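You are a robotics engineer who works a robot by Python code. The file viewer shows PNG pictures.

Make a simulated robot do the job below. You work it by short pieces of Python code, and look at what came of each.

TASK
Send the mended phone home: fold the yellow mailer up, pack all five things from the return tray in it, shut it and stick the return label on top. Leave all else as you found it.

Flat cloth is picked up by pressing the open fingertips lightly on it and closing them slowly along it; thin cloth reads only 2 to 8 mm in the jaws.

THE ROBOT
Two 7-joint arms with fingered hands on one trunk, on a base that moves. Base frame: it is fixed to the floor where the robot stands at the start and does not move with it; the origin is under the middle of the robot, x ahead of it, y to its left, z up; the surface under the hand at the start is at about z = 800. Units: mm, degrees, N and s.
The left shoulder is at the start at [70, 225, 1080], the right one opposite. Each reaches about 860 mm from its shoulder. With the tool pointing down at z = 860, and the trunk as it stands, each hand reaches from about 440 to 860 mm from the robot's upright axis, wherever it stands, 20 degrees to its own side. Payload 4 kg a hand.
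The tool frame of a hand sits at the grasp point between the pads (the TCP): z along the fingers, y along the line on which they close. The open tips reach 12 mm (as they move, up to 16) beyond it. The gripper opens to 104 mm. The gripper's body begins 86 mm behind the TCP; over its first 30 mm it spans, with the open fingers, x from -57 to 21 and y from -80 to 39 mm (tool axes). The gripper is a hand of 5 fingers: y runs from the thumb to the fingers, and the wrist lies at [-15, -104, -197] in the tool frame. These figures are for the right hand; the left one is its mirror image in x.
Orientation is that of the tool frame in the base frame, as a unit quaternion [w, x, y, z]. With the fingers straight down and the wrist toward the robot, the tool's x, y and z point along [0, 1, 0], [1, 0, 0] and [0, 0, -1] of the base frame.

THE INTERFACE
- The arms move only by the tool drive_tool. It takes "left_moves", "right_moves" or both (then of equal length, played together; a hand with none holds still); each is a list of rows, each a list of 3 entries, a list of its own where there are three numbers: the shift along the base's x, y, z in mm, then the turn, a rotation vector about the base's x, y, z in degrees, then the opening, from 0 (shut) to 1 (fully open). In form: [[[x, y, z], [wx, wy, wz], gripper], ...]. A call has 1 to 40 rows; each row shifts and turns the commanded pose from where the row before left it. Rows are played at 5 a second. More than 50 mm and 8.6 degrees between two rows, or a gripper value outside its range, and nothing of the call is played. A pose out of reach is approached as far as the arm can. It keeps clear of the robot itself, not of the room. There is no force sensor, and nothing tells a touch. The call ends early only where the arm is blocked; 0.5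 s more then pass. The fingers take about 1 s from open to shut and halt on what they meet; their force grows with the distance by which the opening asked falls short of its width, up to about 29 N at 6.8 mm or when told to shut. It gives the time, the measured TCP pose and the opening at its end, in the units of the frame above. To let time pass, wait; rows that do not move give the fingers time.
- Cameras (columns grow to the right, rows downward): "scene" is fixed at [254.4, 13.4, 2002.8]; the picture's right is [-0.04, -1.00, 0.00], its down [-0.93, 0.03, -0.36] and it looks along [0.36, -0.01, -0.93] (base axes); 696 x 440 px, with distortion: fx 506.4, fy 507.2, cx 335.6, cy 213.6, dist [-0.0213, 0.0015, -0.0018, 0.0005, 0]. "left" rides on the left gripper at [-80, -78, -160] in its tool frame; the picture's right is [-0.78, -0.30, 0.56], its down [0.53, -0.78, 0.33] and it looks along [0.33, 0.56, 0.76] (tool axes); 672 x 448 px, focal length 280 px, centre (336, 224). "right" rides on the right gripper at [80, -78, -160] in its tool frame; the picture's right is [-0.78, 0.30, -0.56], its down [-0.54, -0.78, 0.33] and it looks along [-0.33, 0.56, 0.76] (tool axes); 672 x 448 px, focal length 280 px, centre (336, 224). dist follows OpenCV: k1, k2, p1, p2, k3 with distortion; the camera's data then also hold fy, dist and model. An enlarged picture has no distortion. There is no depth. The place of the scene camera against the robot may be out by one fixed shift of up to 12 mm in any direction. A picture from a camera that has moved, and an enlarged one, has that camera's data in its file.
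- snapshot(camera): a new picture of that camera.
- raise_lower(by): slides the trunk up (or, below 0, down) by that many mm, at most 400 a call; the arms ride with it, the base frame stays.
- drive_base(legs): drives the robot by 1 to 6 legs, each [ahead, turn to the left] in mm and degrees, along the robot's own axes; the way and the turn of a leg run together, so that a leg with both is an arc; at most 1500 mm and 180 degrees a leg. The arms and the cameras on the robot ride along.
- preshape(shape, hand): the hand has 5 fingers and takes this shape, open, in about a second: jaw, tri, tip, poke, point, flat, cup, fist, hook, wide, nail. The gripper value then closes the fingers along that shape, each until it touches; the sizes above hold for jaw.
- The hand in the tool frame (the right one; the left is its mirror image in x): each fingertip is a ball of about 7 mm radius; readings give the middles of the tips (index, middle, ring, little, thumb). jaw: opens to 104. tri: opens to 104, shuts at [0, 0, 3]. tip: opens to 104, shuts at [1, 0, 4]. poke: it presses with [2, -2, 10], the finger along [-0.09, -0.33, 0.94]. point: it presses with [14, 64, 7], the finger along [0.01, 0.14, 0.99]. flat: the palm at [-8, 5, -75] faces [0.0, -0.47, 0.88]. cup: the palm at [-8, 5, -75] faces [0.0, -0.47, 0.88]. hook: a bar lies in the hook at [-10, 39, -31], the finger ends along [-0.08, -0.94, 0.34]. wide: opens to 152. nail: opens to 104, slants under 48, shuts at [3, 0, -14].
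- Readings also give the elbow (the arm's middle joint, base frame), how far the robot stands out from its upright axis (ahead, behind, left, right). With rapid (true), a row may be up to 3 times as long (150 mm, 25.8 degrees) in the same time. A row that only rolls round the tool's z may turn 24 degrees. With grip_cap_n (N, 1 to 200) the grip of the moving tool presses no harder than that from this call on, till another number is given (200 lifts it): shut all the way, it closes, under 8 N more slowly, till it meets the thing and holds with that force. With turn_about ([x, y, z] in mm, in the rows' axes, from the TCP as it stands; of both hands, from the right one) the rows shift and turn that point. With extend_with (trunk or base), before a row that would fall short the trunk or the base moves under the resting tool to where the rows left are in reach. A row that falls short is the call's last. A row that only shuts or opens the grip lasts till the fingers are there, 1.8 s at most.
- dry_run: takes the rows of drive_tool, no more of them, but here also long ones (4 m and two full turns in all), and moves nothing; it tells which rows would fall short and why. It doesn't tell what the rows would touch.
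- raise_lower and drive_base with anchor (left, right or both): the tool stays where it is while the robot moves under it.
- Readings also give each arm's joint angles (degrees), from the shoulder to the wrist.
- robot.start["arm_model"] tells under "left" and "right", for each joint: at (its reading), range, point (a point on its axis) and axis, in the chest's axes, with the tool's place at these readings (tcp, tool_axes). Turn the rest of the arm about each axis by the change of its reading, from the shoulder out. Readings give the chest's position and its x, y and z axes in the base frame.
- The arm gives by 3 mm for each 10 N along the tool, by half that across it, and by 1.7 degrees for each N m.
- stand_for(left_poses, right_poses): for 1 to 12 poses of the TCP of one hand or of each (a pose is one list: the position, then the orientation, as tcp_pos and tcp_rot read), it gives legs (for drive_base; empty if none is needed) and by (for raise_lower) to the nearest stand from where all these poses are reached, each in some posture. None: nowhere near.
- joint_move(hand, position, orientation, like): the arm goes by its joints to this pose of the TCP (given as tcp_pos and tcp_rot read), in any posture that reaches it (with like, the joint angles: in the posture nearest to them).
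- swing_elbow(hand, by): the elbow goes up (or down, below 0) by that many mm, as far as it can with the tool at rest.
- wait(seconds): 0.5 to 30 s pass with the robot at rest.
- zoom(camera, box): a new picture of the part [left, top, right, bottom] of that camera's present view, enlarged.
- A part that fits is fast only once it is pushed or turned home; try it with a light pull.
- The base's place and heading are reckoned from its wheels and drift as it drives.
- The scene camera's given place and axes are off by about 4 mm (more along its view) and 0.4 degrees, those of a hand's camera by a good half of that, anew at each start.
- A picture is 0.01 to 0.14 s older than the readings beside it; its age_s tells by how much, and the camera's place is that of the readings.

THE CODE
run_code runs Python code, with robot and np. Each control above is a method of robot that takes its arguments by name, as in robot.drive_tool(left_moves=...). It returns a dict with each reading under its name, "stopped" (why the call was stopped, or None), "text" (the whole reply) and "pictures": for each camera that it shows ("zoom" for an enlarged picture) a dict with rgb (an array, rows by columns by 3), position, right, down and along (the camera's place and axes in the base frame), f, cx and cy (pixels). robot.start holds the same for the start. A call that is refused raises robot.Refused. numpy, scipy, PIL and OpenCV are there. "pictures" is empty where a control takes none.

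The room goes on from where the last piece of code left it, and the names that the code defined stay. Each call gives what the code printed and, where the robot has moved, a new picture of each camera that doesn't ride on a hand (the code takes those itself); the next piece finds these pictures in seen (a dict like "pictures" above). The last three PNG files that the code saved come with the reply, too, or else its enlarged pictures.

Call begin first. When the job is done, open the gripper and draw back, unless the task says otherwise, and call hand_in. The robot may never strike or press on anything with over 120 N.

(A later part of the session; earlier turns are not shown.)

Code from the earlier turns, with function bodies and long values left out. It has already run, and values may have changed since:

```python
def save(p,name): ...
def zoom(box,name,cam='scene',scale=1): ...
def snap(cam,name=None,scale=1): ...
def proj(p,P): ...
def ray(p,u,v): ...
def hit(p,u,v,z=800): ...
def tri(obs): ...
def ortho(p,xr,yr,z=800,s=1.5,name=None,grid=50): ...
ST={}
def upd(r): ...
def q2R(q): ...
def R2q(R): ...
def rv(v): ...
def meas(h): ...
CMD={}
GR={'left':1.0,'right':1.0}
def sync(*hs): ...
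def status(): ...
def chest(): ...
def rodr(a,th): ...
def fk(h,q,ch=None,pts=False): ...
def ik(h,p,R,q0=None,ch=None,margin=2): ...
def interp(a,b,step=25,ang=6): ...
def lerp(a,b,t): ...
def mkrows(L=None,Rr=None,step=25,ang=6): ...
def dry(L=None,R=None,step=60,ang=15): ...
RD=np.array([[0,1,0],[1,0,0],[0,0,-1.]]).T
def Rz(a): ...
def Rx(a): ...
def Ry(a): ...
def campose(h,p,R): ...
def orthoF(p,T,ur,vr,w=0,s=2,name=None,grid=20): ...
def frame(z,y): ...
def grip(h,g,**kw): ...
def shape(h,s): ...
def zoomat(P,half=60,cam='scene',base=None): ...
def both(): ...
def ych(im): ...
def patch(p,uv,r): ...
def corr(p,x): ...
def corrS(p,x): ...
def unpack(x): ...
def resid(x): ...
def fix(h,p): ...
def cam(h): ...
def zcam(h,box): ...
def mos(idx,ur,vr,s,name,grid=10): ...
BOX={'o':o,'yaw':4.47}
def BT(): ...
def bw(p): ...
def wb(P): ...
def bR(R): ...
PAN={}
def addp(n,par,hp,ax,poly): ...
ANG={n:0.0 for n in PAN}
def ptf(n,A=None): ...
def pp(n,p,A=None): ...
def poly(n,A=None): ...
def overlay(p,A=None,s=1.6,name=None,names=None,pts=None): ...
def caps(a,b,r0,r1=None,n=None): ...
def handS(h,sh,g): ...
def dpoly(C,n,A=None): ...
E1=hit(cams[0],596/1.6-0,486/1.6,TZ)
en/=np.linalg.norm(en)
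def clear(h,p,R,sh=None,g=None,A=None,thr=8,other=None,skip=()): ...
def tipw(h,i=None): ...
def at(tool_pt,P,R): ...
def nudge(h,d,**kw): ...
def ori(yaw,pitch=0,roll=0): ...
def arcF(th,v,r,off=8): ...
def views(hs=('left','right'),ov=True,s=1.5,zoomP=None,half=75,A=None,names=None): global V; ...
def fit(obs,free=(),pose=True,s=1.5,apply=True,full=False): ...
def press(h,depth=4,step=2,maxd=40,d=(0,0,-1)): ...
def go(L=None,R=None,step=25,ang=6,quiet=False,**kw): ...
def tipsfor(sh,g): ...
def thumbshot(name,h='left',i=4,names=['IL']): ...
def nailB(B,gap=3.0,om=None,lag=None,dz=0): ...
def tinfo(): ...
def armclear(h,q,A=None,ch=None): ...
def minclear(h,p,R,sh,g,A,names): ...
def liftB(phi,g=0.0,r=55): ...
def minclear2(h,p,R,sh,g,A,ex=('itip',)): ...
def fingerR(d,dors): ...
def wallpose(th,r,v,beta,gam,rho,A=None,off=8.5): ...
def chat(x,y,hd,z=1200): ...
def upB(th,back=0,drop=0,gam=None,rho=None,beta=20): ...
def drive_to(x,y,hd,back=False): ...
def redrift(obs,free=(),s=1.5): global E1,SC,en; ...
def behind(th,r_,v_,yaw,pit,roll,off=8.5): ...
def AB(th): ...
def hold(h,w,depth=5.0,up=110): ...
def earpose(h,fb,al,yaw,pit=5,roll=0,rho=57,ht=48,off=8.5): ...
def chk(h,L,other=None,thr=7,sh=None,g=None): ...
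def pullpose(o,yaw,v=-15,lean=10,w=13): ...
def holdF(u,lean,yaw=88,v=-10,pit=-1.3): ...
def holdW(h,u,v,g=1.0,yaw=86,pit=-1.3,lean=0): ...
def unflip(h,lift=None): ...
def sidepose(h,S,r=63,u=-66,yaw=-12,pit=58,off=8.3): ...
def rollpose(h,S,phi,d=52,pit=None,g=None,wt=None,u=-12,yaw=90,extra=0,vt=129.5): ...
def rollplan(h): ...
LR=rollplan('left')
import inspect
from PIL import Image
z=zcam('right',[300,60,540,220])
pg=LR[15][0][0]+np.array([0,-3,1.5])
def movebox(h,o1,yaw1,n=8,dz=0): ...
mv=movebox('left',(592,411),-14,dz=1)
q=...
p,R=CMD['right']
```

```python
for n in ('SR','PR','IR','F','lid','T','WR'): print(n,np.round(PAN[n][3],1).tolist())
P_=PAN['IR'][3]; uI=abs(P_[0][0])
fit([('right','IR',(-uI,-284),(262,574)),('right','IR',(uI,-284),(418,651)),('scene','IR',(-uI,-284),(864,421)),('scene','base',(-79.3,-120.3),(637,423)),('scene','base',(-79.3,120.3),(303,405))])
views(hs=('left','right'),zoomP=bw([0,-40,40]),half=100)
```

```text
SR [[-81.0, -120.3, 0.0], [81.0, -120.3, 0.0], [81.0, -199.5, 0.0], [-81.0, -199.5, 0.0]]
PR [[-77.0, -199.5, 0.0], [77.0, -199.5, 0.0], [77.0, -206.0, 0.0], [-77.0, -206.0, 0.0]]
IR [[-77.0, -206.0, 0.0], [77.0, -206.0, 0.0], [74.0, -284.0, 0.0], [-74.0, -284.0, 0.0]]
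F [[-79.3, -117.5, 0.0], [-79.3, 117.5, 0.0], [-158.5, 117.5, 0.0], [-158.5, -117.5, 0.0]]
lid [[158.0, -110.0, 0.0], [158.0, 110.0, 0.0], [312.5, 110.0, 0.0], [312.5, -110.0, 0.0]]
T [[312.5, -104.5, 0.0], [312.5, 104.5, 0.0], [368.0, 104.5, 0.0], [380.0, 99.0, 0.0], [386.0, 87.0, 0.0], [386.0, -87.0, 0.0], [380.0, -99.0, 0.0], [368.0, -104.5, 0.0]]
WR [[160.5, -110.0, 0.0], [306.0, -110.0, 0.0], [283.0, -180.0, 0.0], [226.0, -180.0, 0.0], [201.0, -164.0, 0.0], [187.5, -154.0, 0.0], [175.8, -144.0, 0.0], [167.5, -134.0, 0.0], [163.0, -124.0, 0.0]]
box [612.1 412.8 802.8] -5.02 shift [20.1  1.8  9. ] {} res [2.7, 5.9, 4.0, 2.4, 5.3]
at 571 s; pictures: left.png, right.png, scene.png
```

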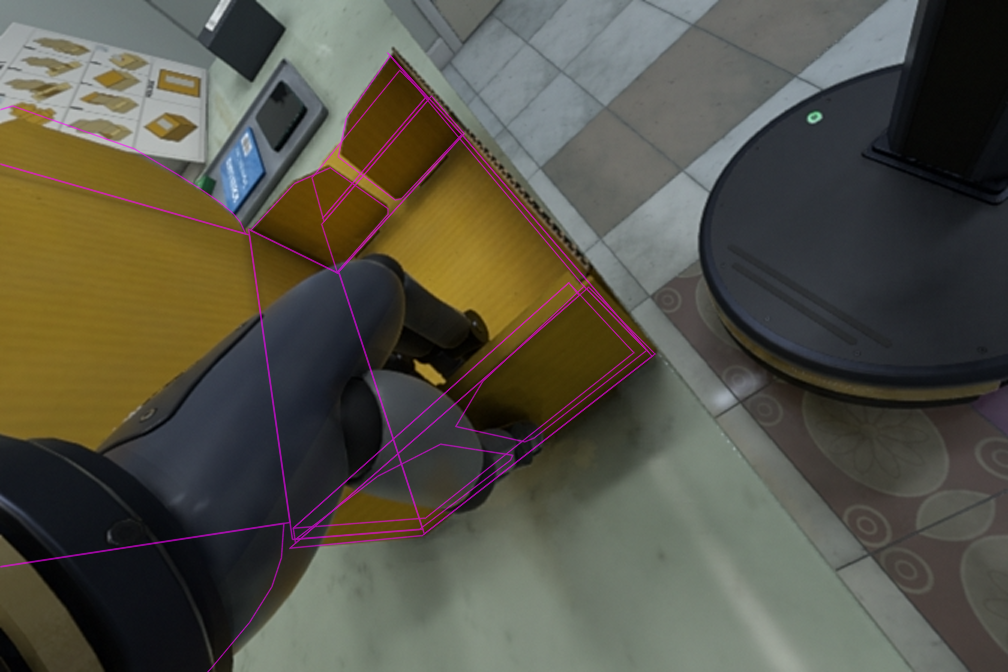

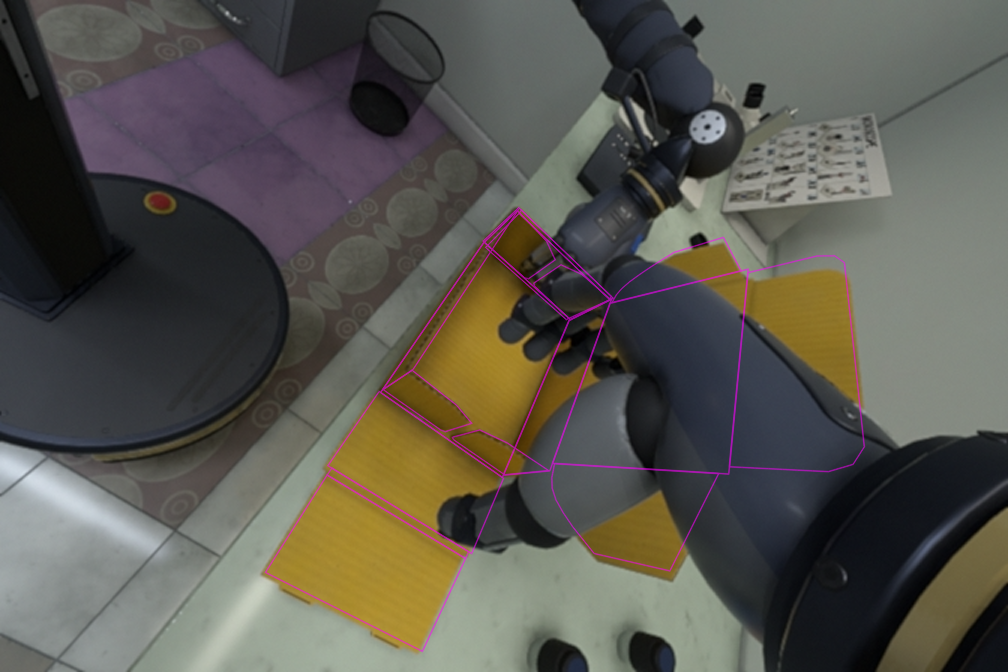

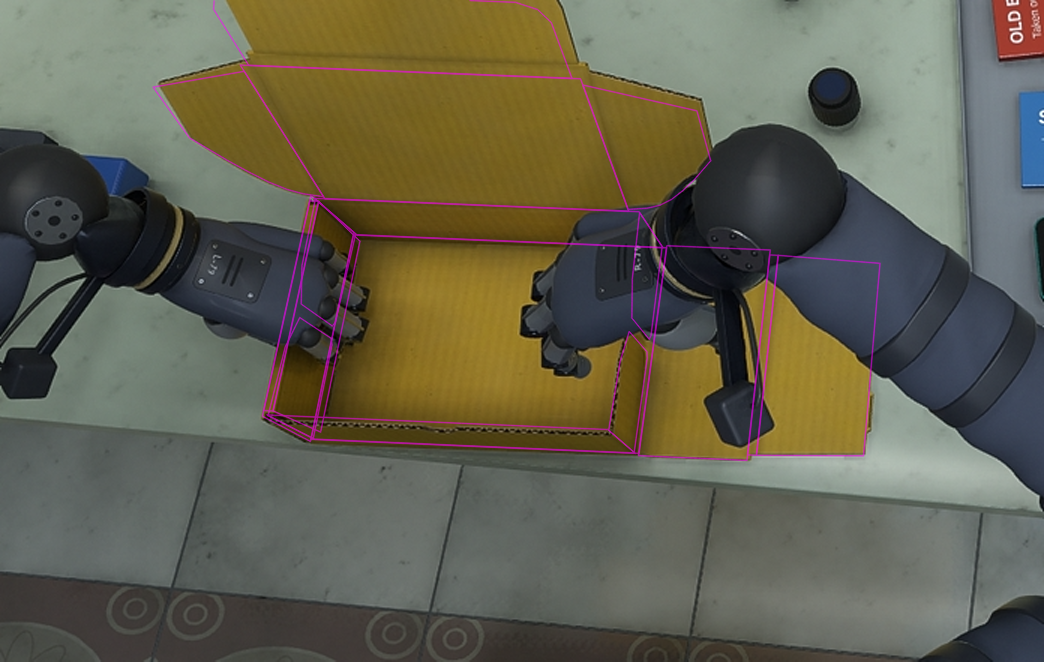

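```python
T=tipsfor('wide',0.5); print(T)
def pullpose2(o,yaw,v=-48,lean=10,w=13,du=0):
    R=Rz(yaw)@Ry(lean)@Rz(88)@RD
    return at([4,0,(T[0,2]+T[4,2])/2],np.array([o[0],o[1],802.8])+Rz(yaw)@[-79.3+8+du,v,w],R)
o=BOX['o'].copy(); y=BOX['yaw']
pv=np.array([605,528,802.8])
Lp=[pullpose2(o,y,du=14,w=130),pullpose2(o,y,du=14),pullpose2(o,y)]
for yy in (-8,-11,-14.5):
    Lp.append(pullpose2(pv+Rz(yy-y)@(o-pv),yy))
chk('right',[(w,ANG) for w in Lp[:3]],other=CMD['left'],thr=12,sh='wide',g=0.5)
dry(R=Lp)
```

```text
[[  6.   44.4   3.3]
 [-11.   44.7   4. ]
 [-27.7  45.7   0. ]
 [-42.7  44.1 -17.1]
 [  0.  -45.3   2.3]]
[555. 370. 935.] [ 40.  31. -47. 111.  75. -82. -20.] e 0 [] arm 99
[555. 370. 818.] [ 31.  29. -52.  99.  70. -70. -33.] e 0 ['base:idist 11', 'base:itip 5', 'base:mdist 6', 'base:mtip 1', 'base:rdist 8', 'base:rtip 2', 'base:thumb 11', 'base:ttip 5', 'FR:thumb 10', 'table:itip 7', 'table:mdist 8', 'table:mtip 3', 'table:rdist 10', 'table:rtip 4', 'table:ttip 7'] arm 65
[541. 371. 818.] [ 29.  30. -52. 102.  69. -70. -31.] e 0 ['base:idist 11', 'base:itip 5', 'base:mdist 6', 'base:mtip 1', 'base:rdist 8', 'base:rtip 2', 'base:thumb 11', 'base:ttip 5', 'F:idist 0', 'F:iprox 3', 'F:itip -0', 'F:palm 11', 'F:thumb 2', 'F:tmeta 2', 'F:ttip 2', 'FR:thumb 10', 'table:itip 7', 'table:mdist 8', 'table:mtip 3', 'table:rdist 10', 'table:rtip 4', 'table:ttip 7'] arm 78
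9 every row is in reach
right fingertips at the last pose, as now bent (base frame): [[522.0, 428.0, 814.0], [538.0, 424.0, 811.0], [554.0, 419.0, 813.0], [572.0, 416.0, 824.0], [502.0, 339.0, 815.0]]
at 571 s; pictures: scene
```

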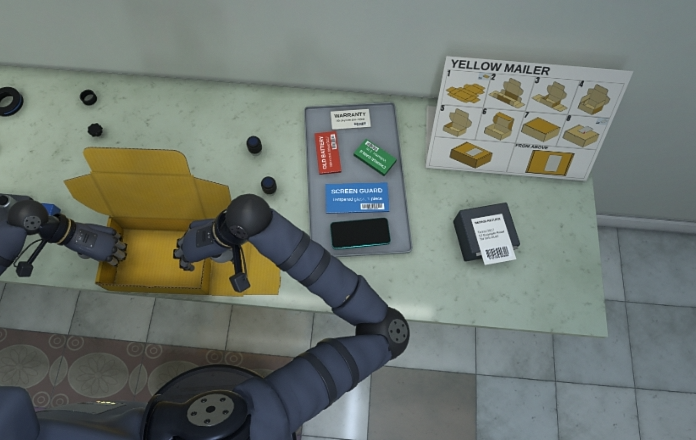

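```python
Lp=[pullpose2(o,y,du=14,w=130,lean=12),pullpose2(o,y,du=14,w=17,lean=12),pullpose2(o,y,w=17,lean=12)]
for yy in (-8,-11,-14.5):
    Lp.append(pullpose2(pv+Rz(yy-y)@(o-pv),yy,w=17,lean=12))
go(R=Lp[:2],step=15,quiet=True)
go(R=Lp[2:],step=4,ang=2)
BOX['o']=pv+Rz(-14.5-y)@(o-pv); BOX['yaw']=-14.5
p,R=CMD['right']
go(R=[(p+[10,-2,3],R),(p+[10,-2,130],R),(p+[-10,-60,200],R)],step=15)
views(hs=('left','right'),zoomP=bw([0,-40,40]),half=100)
```

```text
left p [605.3 528.6 837. ] err [-1.2  1.7  0.3] rot err [ 0. -0. -0.] w 3.2 jaw q [ 38.   34.2 -49.3  91.6  81.  -79.9 -66.2] elb [ 393.7  800.2 1026.2]
right p [516.5 383.3 821.8] err [ 0.2 -0.1  0.1] rot err [ 0.1 -0.2  0.2] w 70.7 wide q [ 25.   31.5 -52.1 109.5  60.9 -66.9 -16.9] elb [353.4  19.8 981.6]
t 578.8 stopped None base [147.6, 399.7, 0.7] chest [146.4, 401.9, 1238.7]
left p [605.5 528.4 837.1] err [-1.   1.5  0.4] rot err [0.1 0.1 0.3] w 2.8 jaw q [ 38.   34.2 -49.2  91.6  81.  -79.8 -65.9] elb [ 393.3  803.  1024.6]
right p [ 505.8  323.2 1021.8] err [-0.5 -0.2  0.1] rot err [ 0.2 -0.3  0.3] w 79.0 wide q [ 40.   40.1 -36.1 128.9  82.7 -87.3  -0.6] elb [ 400.7  -23.3 1049.9]
t 582.6 stopped None base [147.6, 399.7, 0.7] chest [146.2, 401.8, 1238.3]
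at 583 s; pictures: scene, left.png, right.png, scene.png
```

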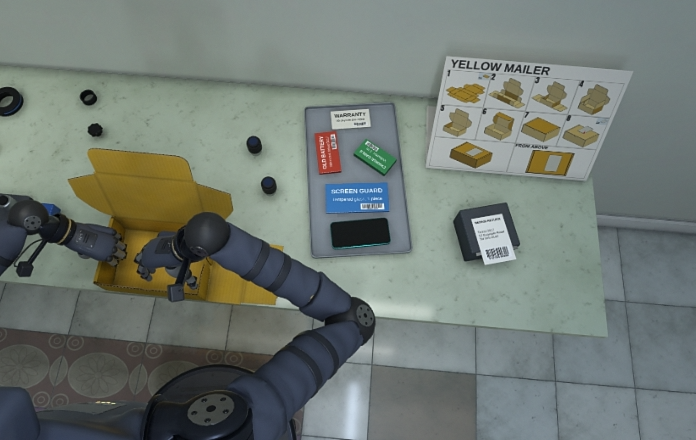

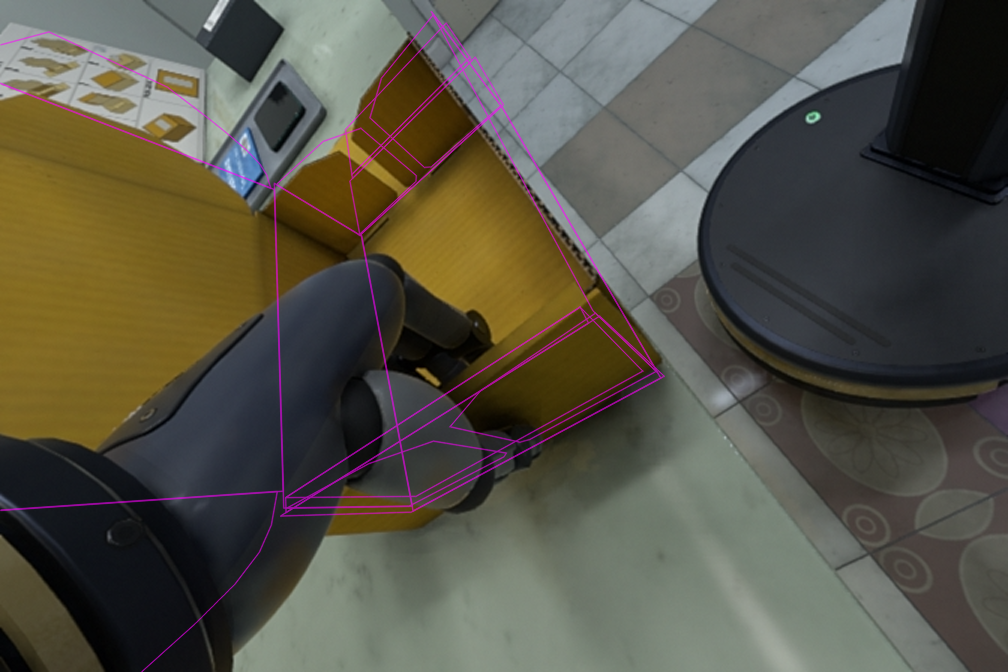

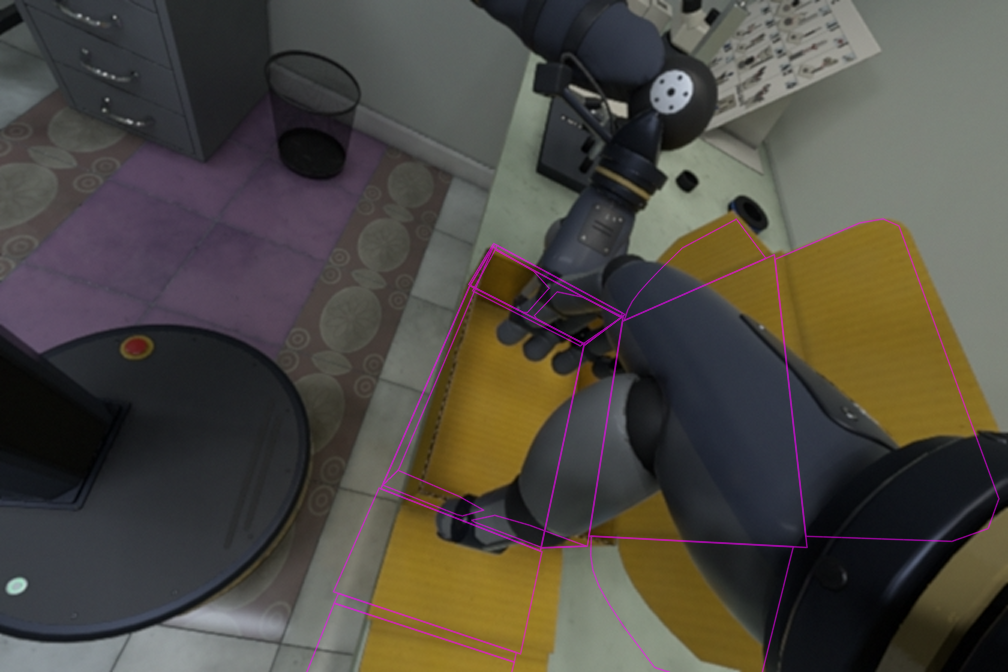

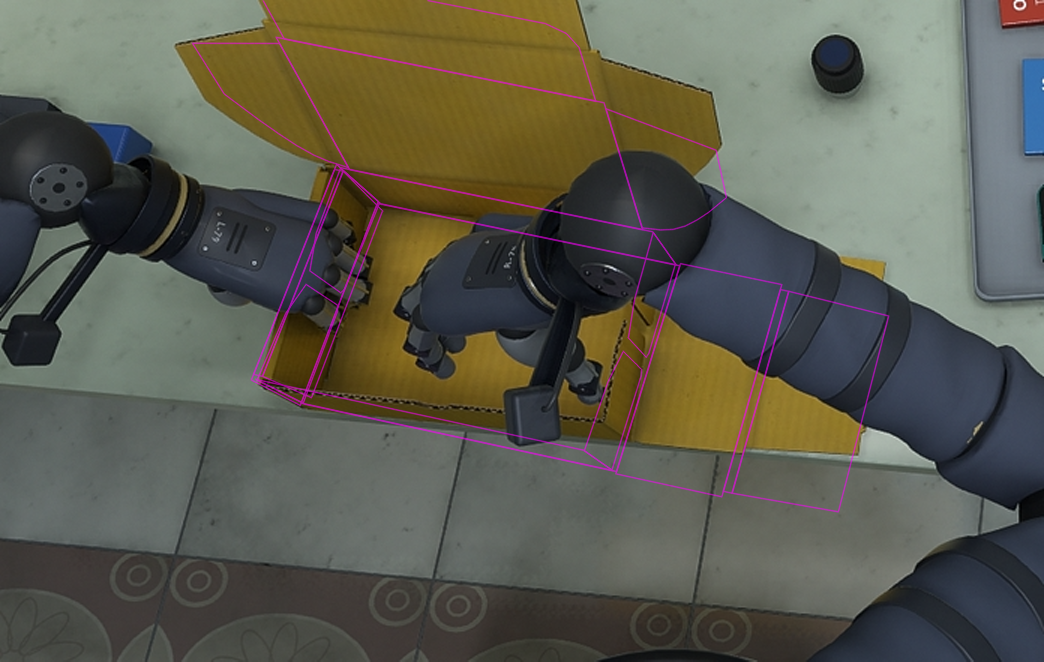

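```python
p,R=CMD['left']
go(L=[(p,R,0.15),(p,R,0.35)],quiet=True,grip_cap_n=200)
go(L=[(p+[0,0,70],R),(p+[-10,20,150],R)],step=12,quiet=True)
p,R=CMD['right']
go(R=[(p+[-20,-110,30],R)])
BOX['o']=np.array([604,413,802.8]); BOX['yaw']=-8.5
views(hs=('left','right'),zoomP=bw([0,-40,40]),half=100)
```

```text
left p [597.3 548.1 985.2] err [ 0.8  1.2 -1.5] rot err [-0.1  0.   0.3] w 34.7 jaw q [ 48.3  39.4 -42.  104.3  91.6 -92.6 -52.1] elb [ 415.1  829.2 1074.8]
right p [ 488.6  213.4 1051.5] err [ 2.3  0.  -0.2] rot err [ 0.3 -0.2  0.2] w 79.0 wide q [ 29.8  60.5 -18.  130.9 101.7 -85.7 -13.8] elb [ 322.3 -104.5 1101.2]
t 588.7 stopped None base [147.6, 399.7, 0.7] chest [146.2, 401.8, 1238.3]
at 589 s; pictures: scene, left.png, right.png, scene.png
```

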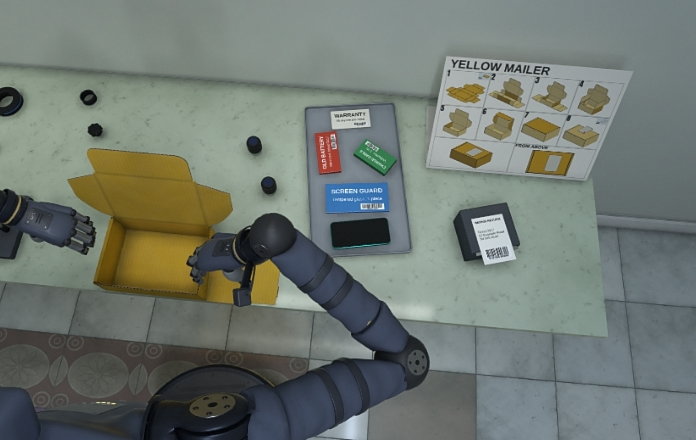

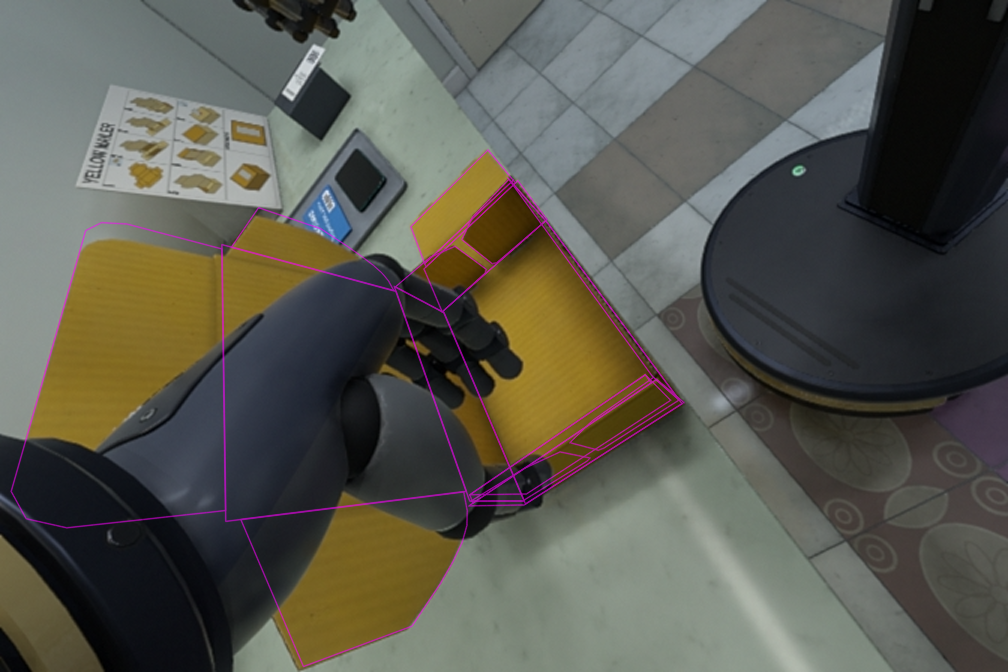

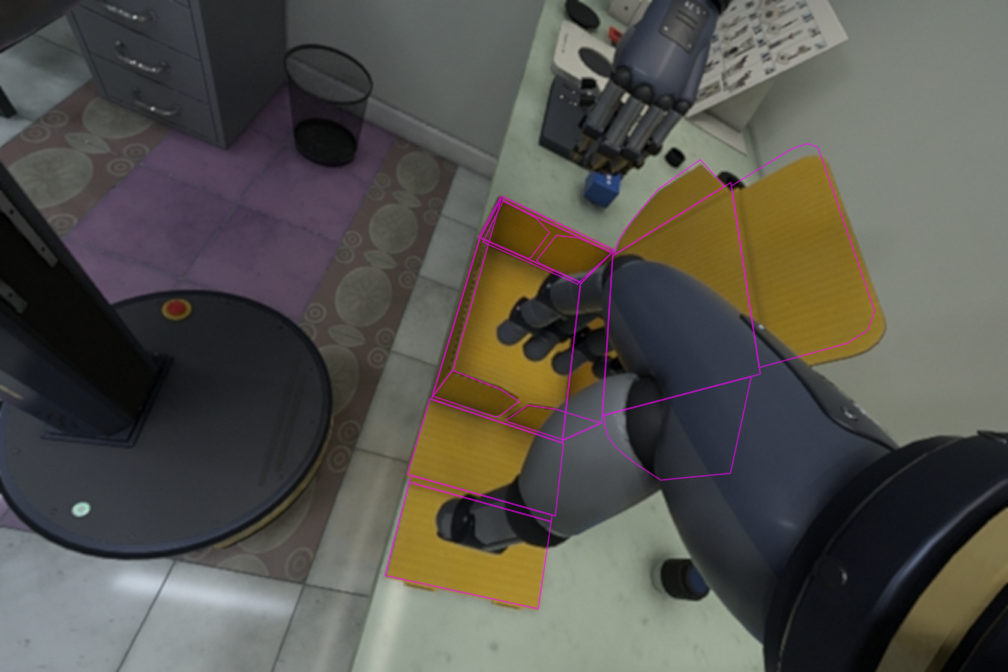

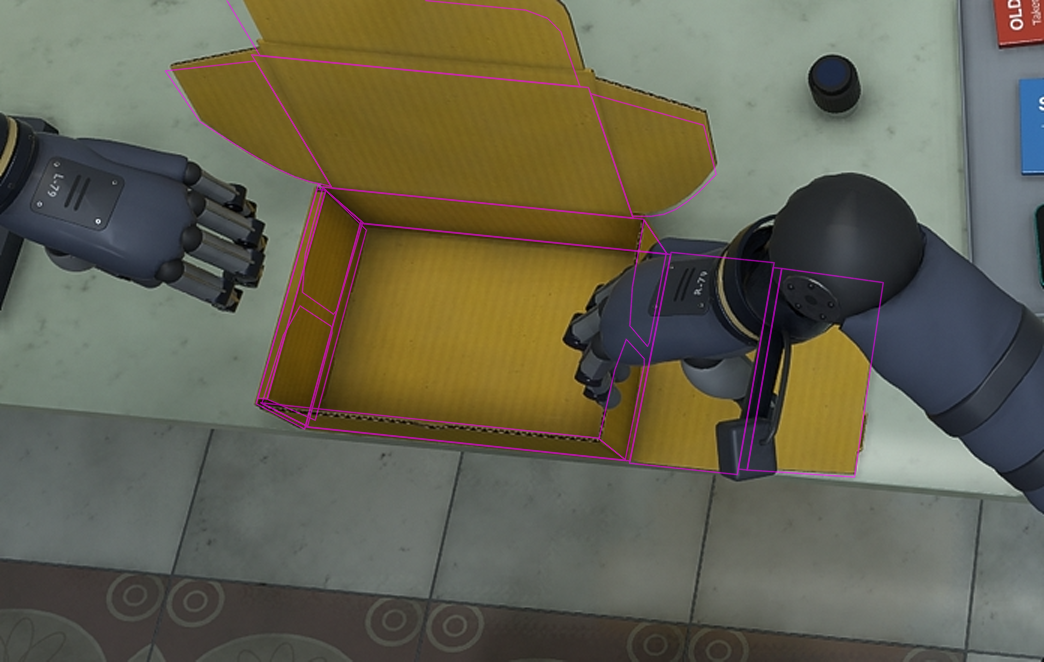

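```python
o=BOX['o'].copy(); y=BOX['yaw']; o1=np.array([586,416,802.8]); y1=-11.5
Lp=[pullpose2(o,y,v=-35,du=14,w=150,lean=12),pullpose2(o,y,v=-35,du=14,w=17,lean=12),pullpose2(o,y,v=-35,w=17,lean=12),pullpose2(o1,y1,v=-35,w=17,lean=12)]
go(R=Lp[:2],step=18,quiet=True)
go(R=Lp[2:],step=4,ang=2)
BOX['o']=o1; BOX['yaw']=y1
p,R=CMD['right']
go(R=[(p+[10,-2,3],R),(p+[10,-2,130],R),(p+[0,-170,220],R)],step=18)
views(hs=('left','right'),zoomP=bw([0,-40,40]),half=100)
```

```text
left p [597.4 548.2 985.2] err [ 0.9  1.3 -1.5] rot err [-0.1  0.   0.3] w 34.7 jaw q [ 48.2  39.4 -42.1 104.3  91.5 -92.6 -52.1] elb [ 415.1  829.2 1074.8]
right p [513.1 394.6 822.8] err [-0.4 -0.3  1.1] rot err [ 0.  -0.1 -0. ] w 77.2 wide q [ 25.1  28.8 -51.8 108.3  60.9 -69.2 -19.2] elb [362.2  33.8 972.7]
t 596.0 stopped None base [147.6, 399.7, 0.7] chest [146.3, 401.9, 1239.1]
left p [597.4 548.  985.3] err [ 0.9  1.1 -1.4] rot err [-0.1  0.   0.3] w 34.7 jaw q [ 48.3  39.4 -42.  104.3  91.6 -92.6 -52. ] elb [ 415.1  829.2 1074.8]
right p [ 511.4  223.4 1043. ] err [-2.1 -1.5  1.3] rot err [ 0.  -0.1  0.1] w 77.3 wide q [ 34.4  54.  -22.4 125.3  98.6 -89.8 -16.5] elb [ 352.7  -82.4 1082.4]
t 600.5 stopped None base [147.6, 399.7, 0.7] chest [146.3, 401.7, 1238.2]
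at 600 s; pictures: scene, left.png, right.png, scene.png
```

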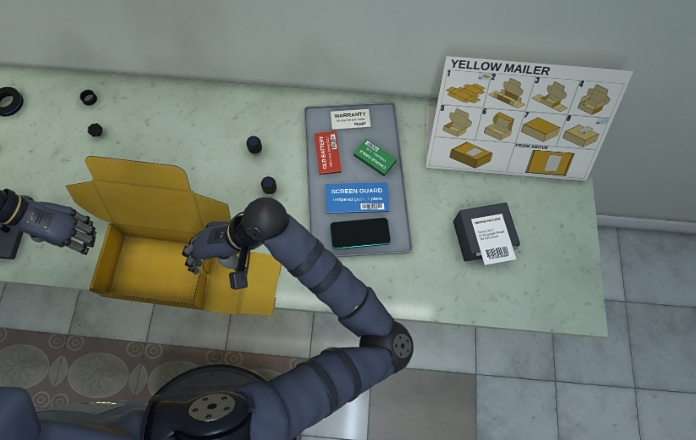

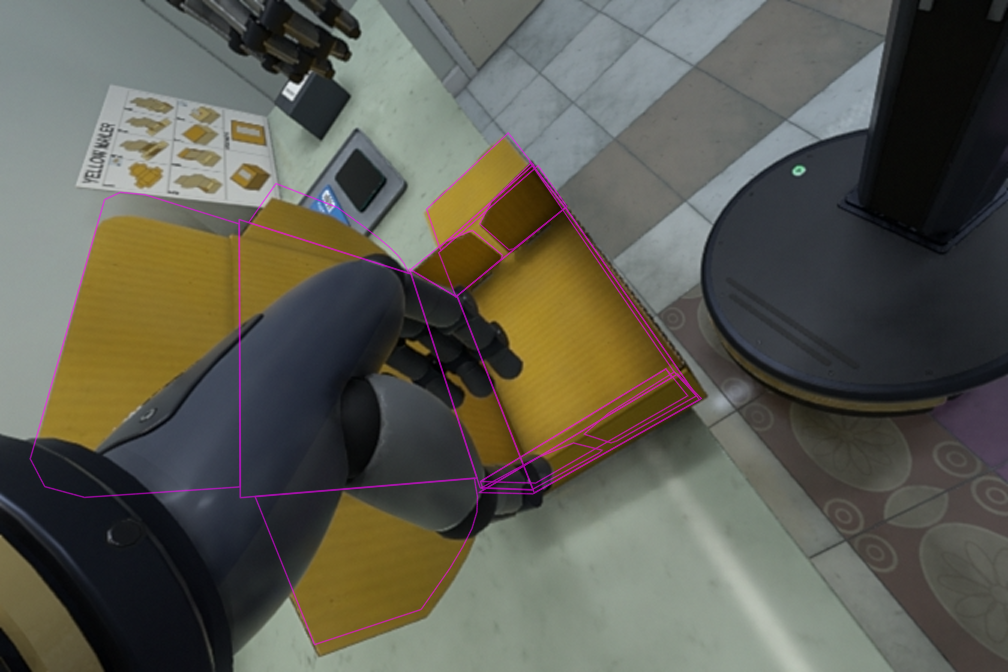

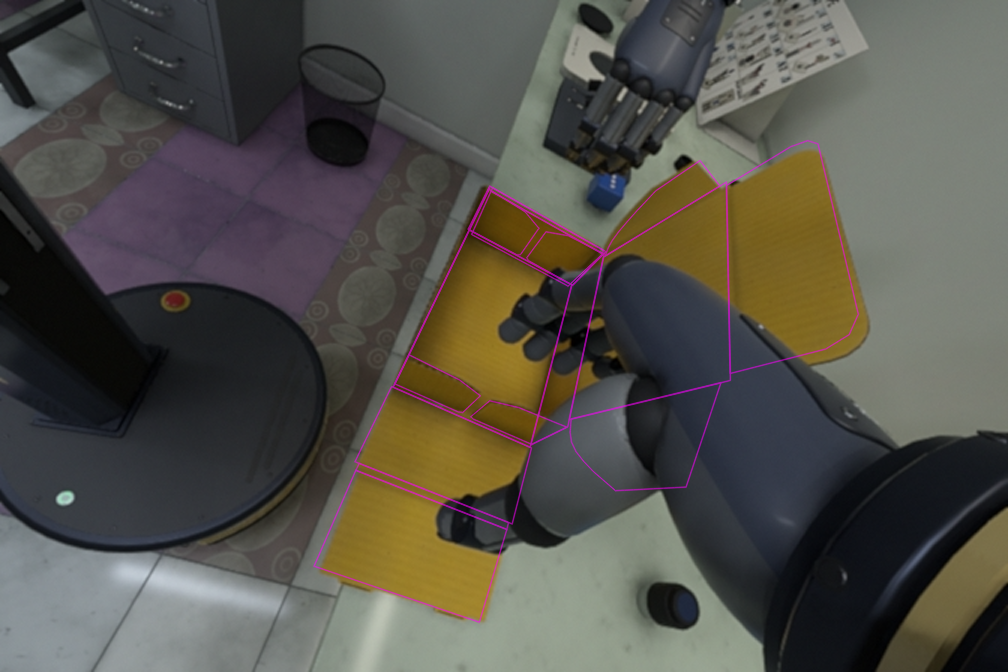

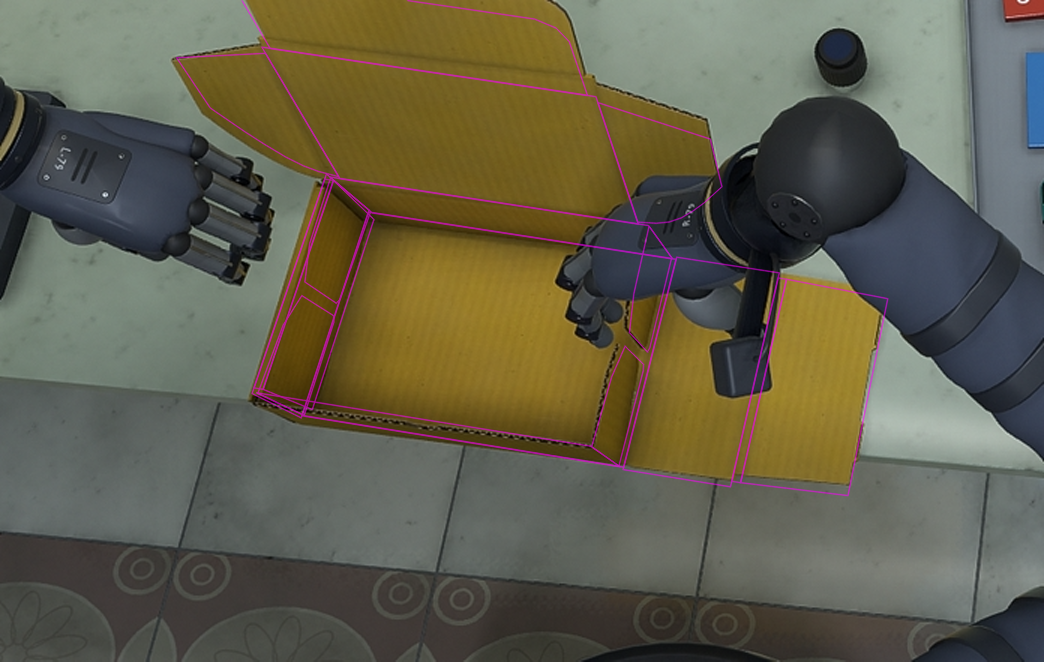

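```python
fit([('right','IR',(-74,-284),(322,570)),('right','IR',(74,-284),(483,620)),('scene','IR',(-74,-284),(848,484)),('scene','SR',(-81,-199.5),(731,481)),('scene','base',(-79.3,120.3),(298,422)),
     ('left','base',(-79.3,120.3),(705,398)),('left','IR',(-74,-284),(503,138)),('left','IR',(74,-284),(426,210)),('scene','lid',(312.5,110),(260,46)),('scene','WR',(306,-110),(594,84)),('right','lid',(312.5,110),(727,186))],free=('lid',))
for v in (-180,-120,0,120): print(v, round((bw([-81,v,0])-E1)@en,1))
SL_=[(-18,-100,58),(-18,-70,58),(0,-68,58),(15,-64,58),(30,-62,55),(45,-60,52),(60,-60,48),(75,-60,45),(88,-60,45)]
SRp=[sidepose('right',S,r=60,u=u,pit=pit) for S,u,pit in SL_]
wh=holdW('left',-15,45,0.5,yaw=88)
RR=rollplan('right')
def testbase(x,y,hd,z,items):
    ch=chat(x,y,hd,z); out=[]
    for h,L,q0 in items:
        q=np.array(q0,float); qs=[]; em=0
        for w in L:
            q,e=ik(h,*w[:2],q0=q,ch=ch); qs.append(q); em=max(em,e)
        qs=np.array(qs); print(h,'emax',round(em,1),'min',qs.min(0).round(),'max',qs.max(0).round())
q0=[31,38,-46,102,74,-70,-47]
for b in [(147.6,399.7,0.7),(125,480,-8),(135,495,-9)]:
    print(b); testbase(*b,1238,[('left',[wh],q0),('right',[w for w,A in SRp],[20,20,-30,120,30,-20,0]),('right',[w for w,A in RR],q0)])
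```

```text
box [584.9 418.2 802.8] -9.99 shift [-1.1  2.2  1.5] {'lid': np.float64(-17.1)} res [1.8, 3.2, 2.0, 0.3, 1.3, 1.6, 3.0, 5.4, 4.6, 1.7, 2.3]
-180 -27.0
-120 -24.1
0 -18.4
120 -12.8
(147.6, 399.7, 0.7)
left emax 0.0 min [ 34.  30. -52.  96.  72. -73. -54.] max [ 34.  30. -52.  96.  72. -73. -54.]
right emax 0.0 min [ -12.   34.  -74.   85. -106.  -85.  102.] max [-10.  44. -71. 118. -85. -73. 132.]
right emax 0.0 min [-18.  22. -26.  99.  53. -84. -92.] max [ 12.  26.  18. 113. 115. -71. -41.]
(125, 480, -8)
left emax 0.0 min [ 34.  28. -52.  95.  68. -70. -46.] max [ 34.  28. -52.  95.  68. -70. -46.]
right emax 0.0 min [  -6.   41.  -74.   84. -107.  -75.  109.] max [ -3.  53. -69. 118. -80. -61. 142.]
right emax 0.0 min [ -0.  28. -34.  81.  66. -83. -94.] max [ 24.  32.   6. 101. 121. -75. -51.]
(135, 495, -9)
left emax 0.0 min [ 33.  28. -52.  97.  66. -69. -43.] max [ 33.  28. -52.  97.  66. -69. -43.]
right emax 0.0 min [  -2.   44.  -80.   84. -104.  -79.  112.] max [  1.  56. -76. 119. -79. -64. 143.]
right emax 0.0 min [  0.  28. -32.  80.  66. -86. -94.] max [ 23.  31.   8. 102. 120. -77. -53.]
at 600 s; pictures: none, as the robot has not moved
```

```python
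w0=SRp[0][0]; pre=(w0[0]+[-20,0,200],w0[1])
dry(R=[pre]+[w for w,A in SRp])
dry(L=[(wh[0]+[0,0,150],wh[1]),wh])
chk('left',[(wh,ANG)],sh='wide',g=0.5,thr=12)
q=np.array([20,20,-30,120,30,-20,0.])
for w,A in SRp:
    print(np.round(w[0]),clear('right',*w[:2],sh='point',g=1.0,A=A,other=(wh[0],wh[1],'wide',0.5),thr=7))
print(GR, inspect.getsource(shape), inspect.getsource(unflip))
```

```text
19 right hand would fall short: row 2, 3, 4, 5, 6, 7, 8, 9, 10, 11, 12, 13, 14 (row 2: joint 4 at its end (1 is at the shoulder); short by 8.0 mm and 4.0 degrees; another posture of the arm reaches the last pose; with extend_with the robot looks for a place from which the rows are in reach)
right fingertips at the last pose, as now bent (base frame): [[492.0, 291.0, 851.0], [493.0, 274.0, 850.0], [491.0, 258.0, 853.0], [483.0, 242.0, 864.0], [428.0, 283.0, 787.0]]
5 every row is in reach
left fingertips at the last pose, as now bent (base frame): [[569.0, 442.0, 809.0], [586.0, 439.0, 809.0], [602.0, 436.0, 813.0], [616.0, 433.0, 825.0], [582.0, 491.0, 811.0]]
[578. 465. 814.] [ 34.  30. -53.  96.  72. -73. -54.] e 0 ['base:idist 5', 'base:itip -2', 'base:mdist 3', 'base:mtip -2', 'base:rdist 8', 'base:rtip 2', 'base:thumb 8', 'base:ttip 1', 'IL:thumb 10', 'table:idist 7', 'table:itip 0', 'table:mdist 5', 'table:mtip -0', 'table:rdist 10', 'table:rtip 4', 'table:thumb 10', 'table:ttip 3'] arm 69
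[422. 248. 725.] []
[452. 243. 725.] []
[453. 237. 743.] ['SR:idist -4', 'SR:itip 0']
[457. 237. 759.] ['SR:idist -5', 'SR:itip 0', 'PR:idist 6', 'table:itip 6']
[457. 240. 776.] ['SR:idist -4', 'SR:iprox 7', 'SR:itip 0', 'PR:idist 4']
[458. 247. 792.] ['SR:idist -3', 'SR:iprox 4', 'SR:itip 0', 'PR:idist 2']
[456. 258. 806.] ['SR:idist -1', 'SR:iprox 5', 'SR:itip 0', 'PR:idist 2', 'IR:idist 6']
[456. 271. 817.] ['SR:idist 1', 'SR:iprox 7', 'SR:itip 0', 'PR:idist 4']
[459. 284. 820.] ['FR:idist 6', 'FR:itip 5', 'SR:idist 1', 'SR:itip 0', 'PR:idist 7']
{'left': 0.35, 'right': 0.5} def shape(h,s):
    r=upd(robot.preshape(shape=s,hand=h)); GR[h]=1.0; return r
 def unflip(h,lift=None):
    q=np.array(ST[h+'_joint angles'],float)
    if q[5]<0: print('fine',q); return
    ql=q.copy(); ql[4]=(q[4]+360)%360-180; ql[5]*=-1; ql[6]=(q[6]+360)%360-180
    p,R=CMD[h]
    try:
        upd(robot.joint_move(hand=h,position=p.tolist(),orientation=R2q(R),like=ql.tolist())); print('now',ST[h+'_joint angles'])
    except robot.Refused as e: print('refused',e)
at 600 s; pictures: scene
```

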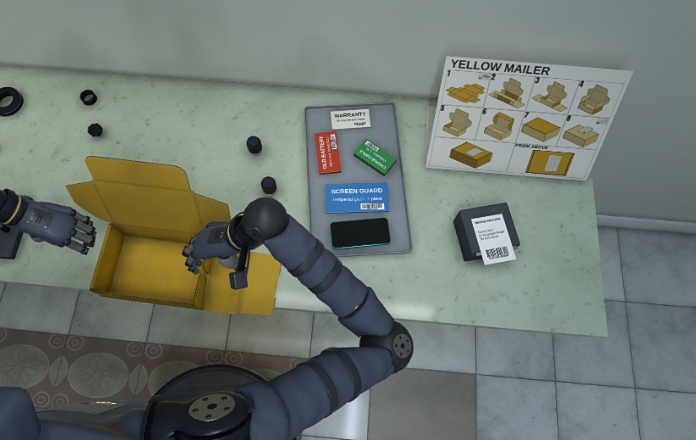

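```python
upd(robot.raise_lower(by=60)); sync()
shape('right','jaw'); shape('right','point'); shape('left','wide'); sync()
p,R=CMD['right']
W=[(np.array([440,200,1000.]),R),(np.array([385,190,880.]),R),(np.array([385,200,790.]),ori(45,15)),(np.array([400,235,740.]),ori(20,45)),w0]
dry(R=W+[w for w,A in SRp])
prev=CMD['right']
for w in W:
    for t in (0.33,0.66,1):
        x=lerp(prev,w,t); print(np.round(x[0]),clear('right',x[0],x[1],sh='point',g=1.0,thr=20))
    prev=w
status()
```

```text
24 every row is in reach
right fingertips at the last pose, as now bent (base frame): [[502.0, 300.0, 863.0], [414.0, 274.0, 855.0], [408.0, 259.0, 857.0], [405.0, 247.0, 860.0], [461.0, 303.0, 860.0]]
[ 489.  216. 1069.] []
[ 465.  208. 1035.] []
[ 440.  200. 1000.] []
[422. 197. 960.] []
[404. 193. 921.] []
[385. 190. 880.] []
[385. 193. 850.] []
[385. 197. 821.] []
[385. 200. 790.] []
[390. 212. 774.] []
[395. 223. 757.] []
[400. 235. 740.] []
[407. 239. 735.] []
[415. 244. 730.] []
[422. 248. 725.] []
left p [ 597.3  547.2 1045.1] err [0. 0. 0.] rot err [0. 0. 0.] w 146.5 wide q [ 49.   39.9 -42.8 104.4  92.2 -92.1 -51.9] elb [ 417.   831.2 1132.7]
right p [ 512.9  223.5 1102.5] err [0. 0. 0.] rot err [0. 0. 0.] w 96.2 point q [ 34.7  53.8 -22.3 125.3  98.7 -90.2 -16.2] elb [ 351.6  -83.5 1140.3]
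t 605.2 stopped None base [147.6, 399.7, 0.7] chest [146.6, 402.4, 1295.4]
at 605 s; pictures: scene
```

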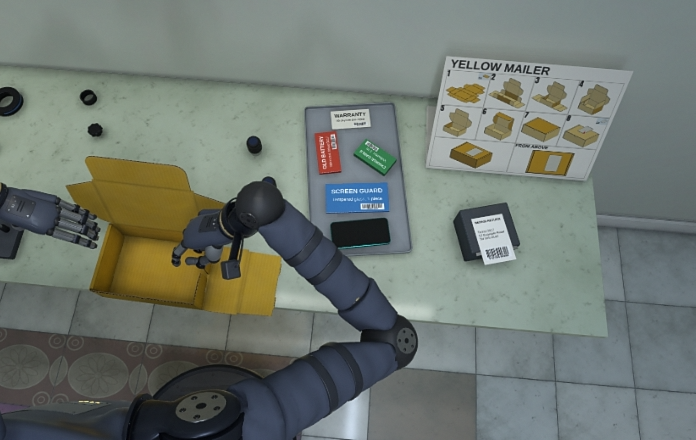

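```python
wh=holdW('left',-12,42,0.5,yaw=88)
grip('left',0.5)
go(R=W,quiet=True)
go(L=[(wh[0]+[0,0,150],wh[1],0.5),(wh[0]+[0,0,8],wh[1],0.5)],step=18,quiet=True)
press('left',5,2,24)
status()
views(hs=('left','right'),zoomP=bw([0,-40,40]),half=100)
```

```text
pressed 6 err 5.0 tips z [810.2 811.2 813.9 828.6 812.1]
left p [579.8 461.2 814.6] err [-0.6 -0.4  5. ] rot err [-0.8 -0.1 -0.4] w 73.4 wide q [ 31.6  27.  -55.1  86.6  72.4 -66.5 -62.2] elb [ 379.4  765.9 1046. ]
right p [421.3 246.8 725.9] err [-1.  -1.5  0.6] rot err [-0.2 -0.2 -0.1] w 96.2 point q [-28.5  12.9 -32.4  65.7  35.   68.5 -23.9] elb [  82.4  114.8 1004.7]
t 620.8 stopped None base [147.5, 399.7, 0.7] chest [144.9, 401.5, 1297.5]
at 621 s; pictures: scene, left.png, right.png, scene.png
```

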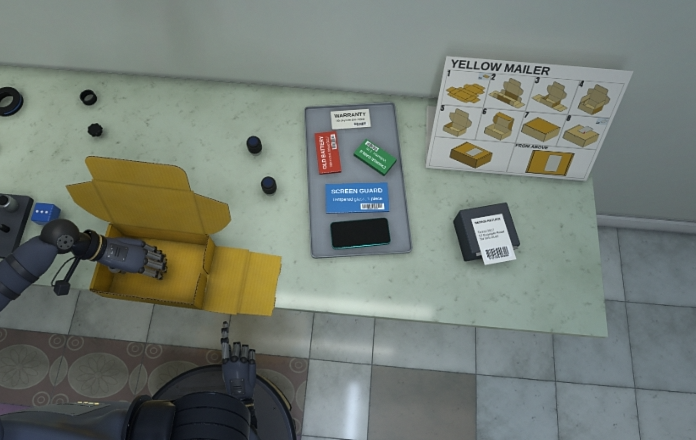

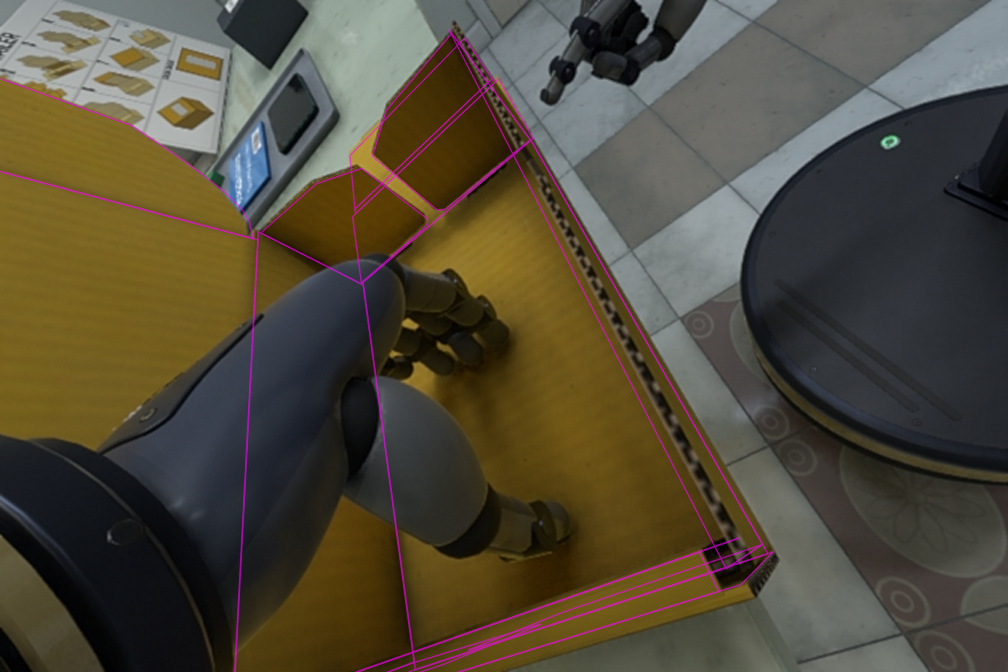

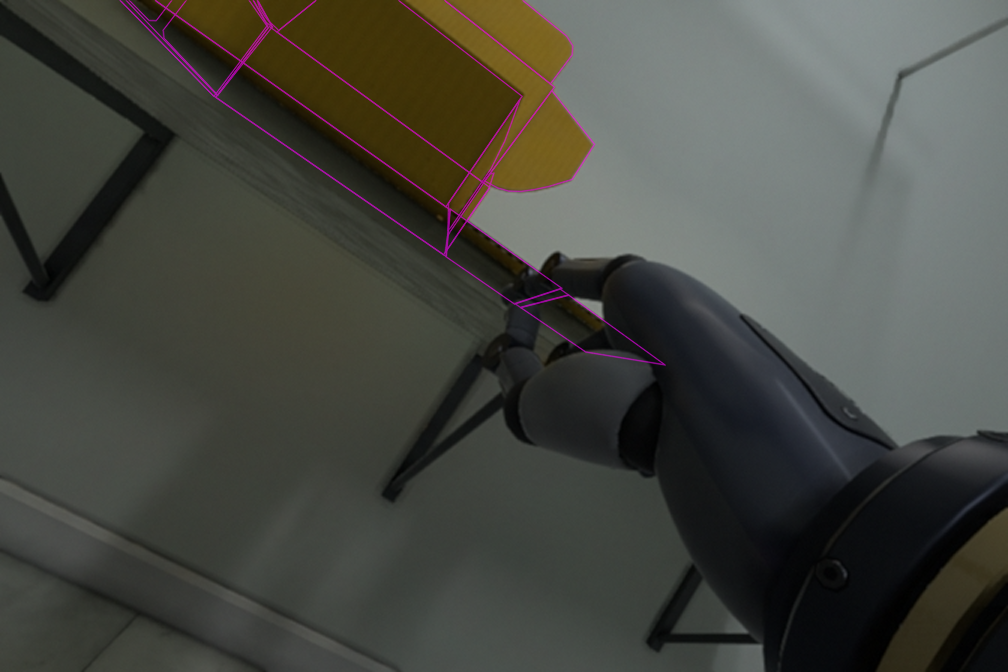

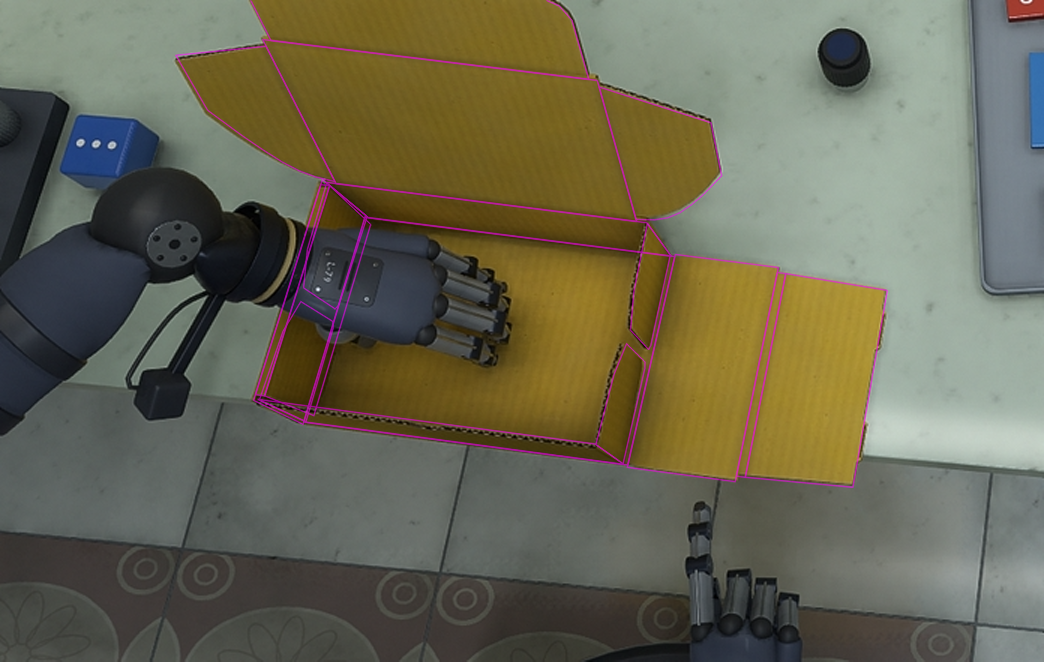

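```python
dry(R=[w for w,A in SRp[1:]])
go(R=[w for w,A in SRp[1:6]],step=5,ang=3)
ANG['SR']=45
views(hs=('left','right'),zoomP=bw([0,-40,40]),half=100)
```

```text
8 every row is in reach
right fingertips at the last pose, as now bent (base frame): [[501.0, 299.0, 864.0], [413.0, 273.0, 856.0], [408.0, 258.0, 858.0], [405.0, 246.0, 860.0], [460.0, 302.0, 861.0]]
left p [582.7 459.4 815.9] err [ 2.3 -2.2  6.3] rot err [-1.  -0.3 -0. ] w 74.4 wide q [ 31.6  26.9 -55.   86.6  72.3 -66.3 -62. ] elb [ 379.4  765.9 1046. ]
right p [455.3 247.2 793.5] err [-2.3 -0.1  1.4] rot err [-0.1 -0.2  0.1] w 0.0 point q [-37.4  15.9 -25.7  93.   41.2  46.3 -35.2] elb [  42.8   94.2 1031.5]
t 625.7 stopped None base [147.6, 399.7, 0.7] chest [145.7, 401.7, 1298.4]
at 626 s; pictures: scene, left.png, right.png, scene.png
```

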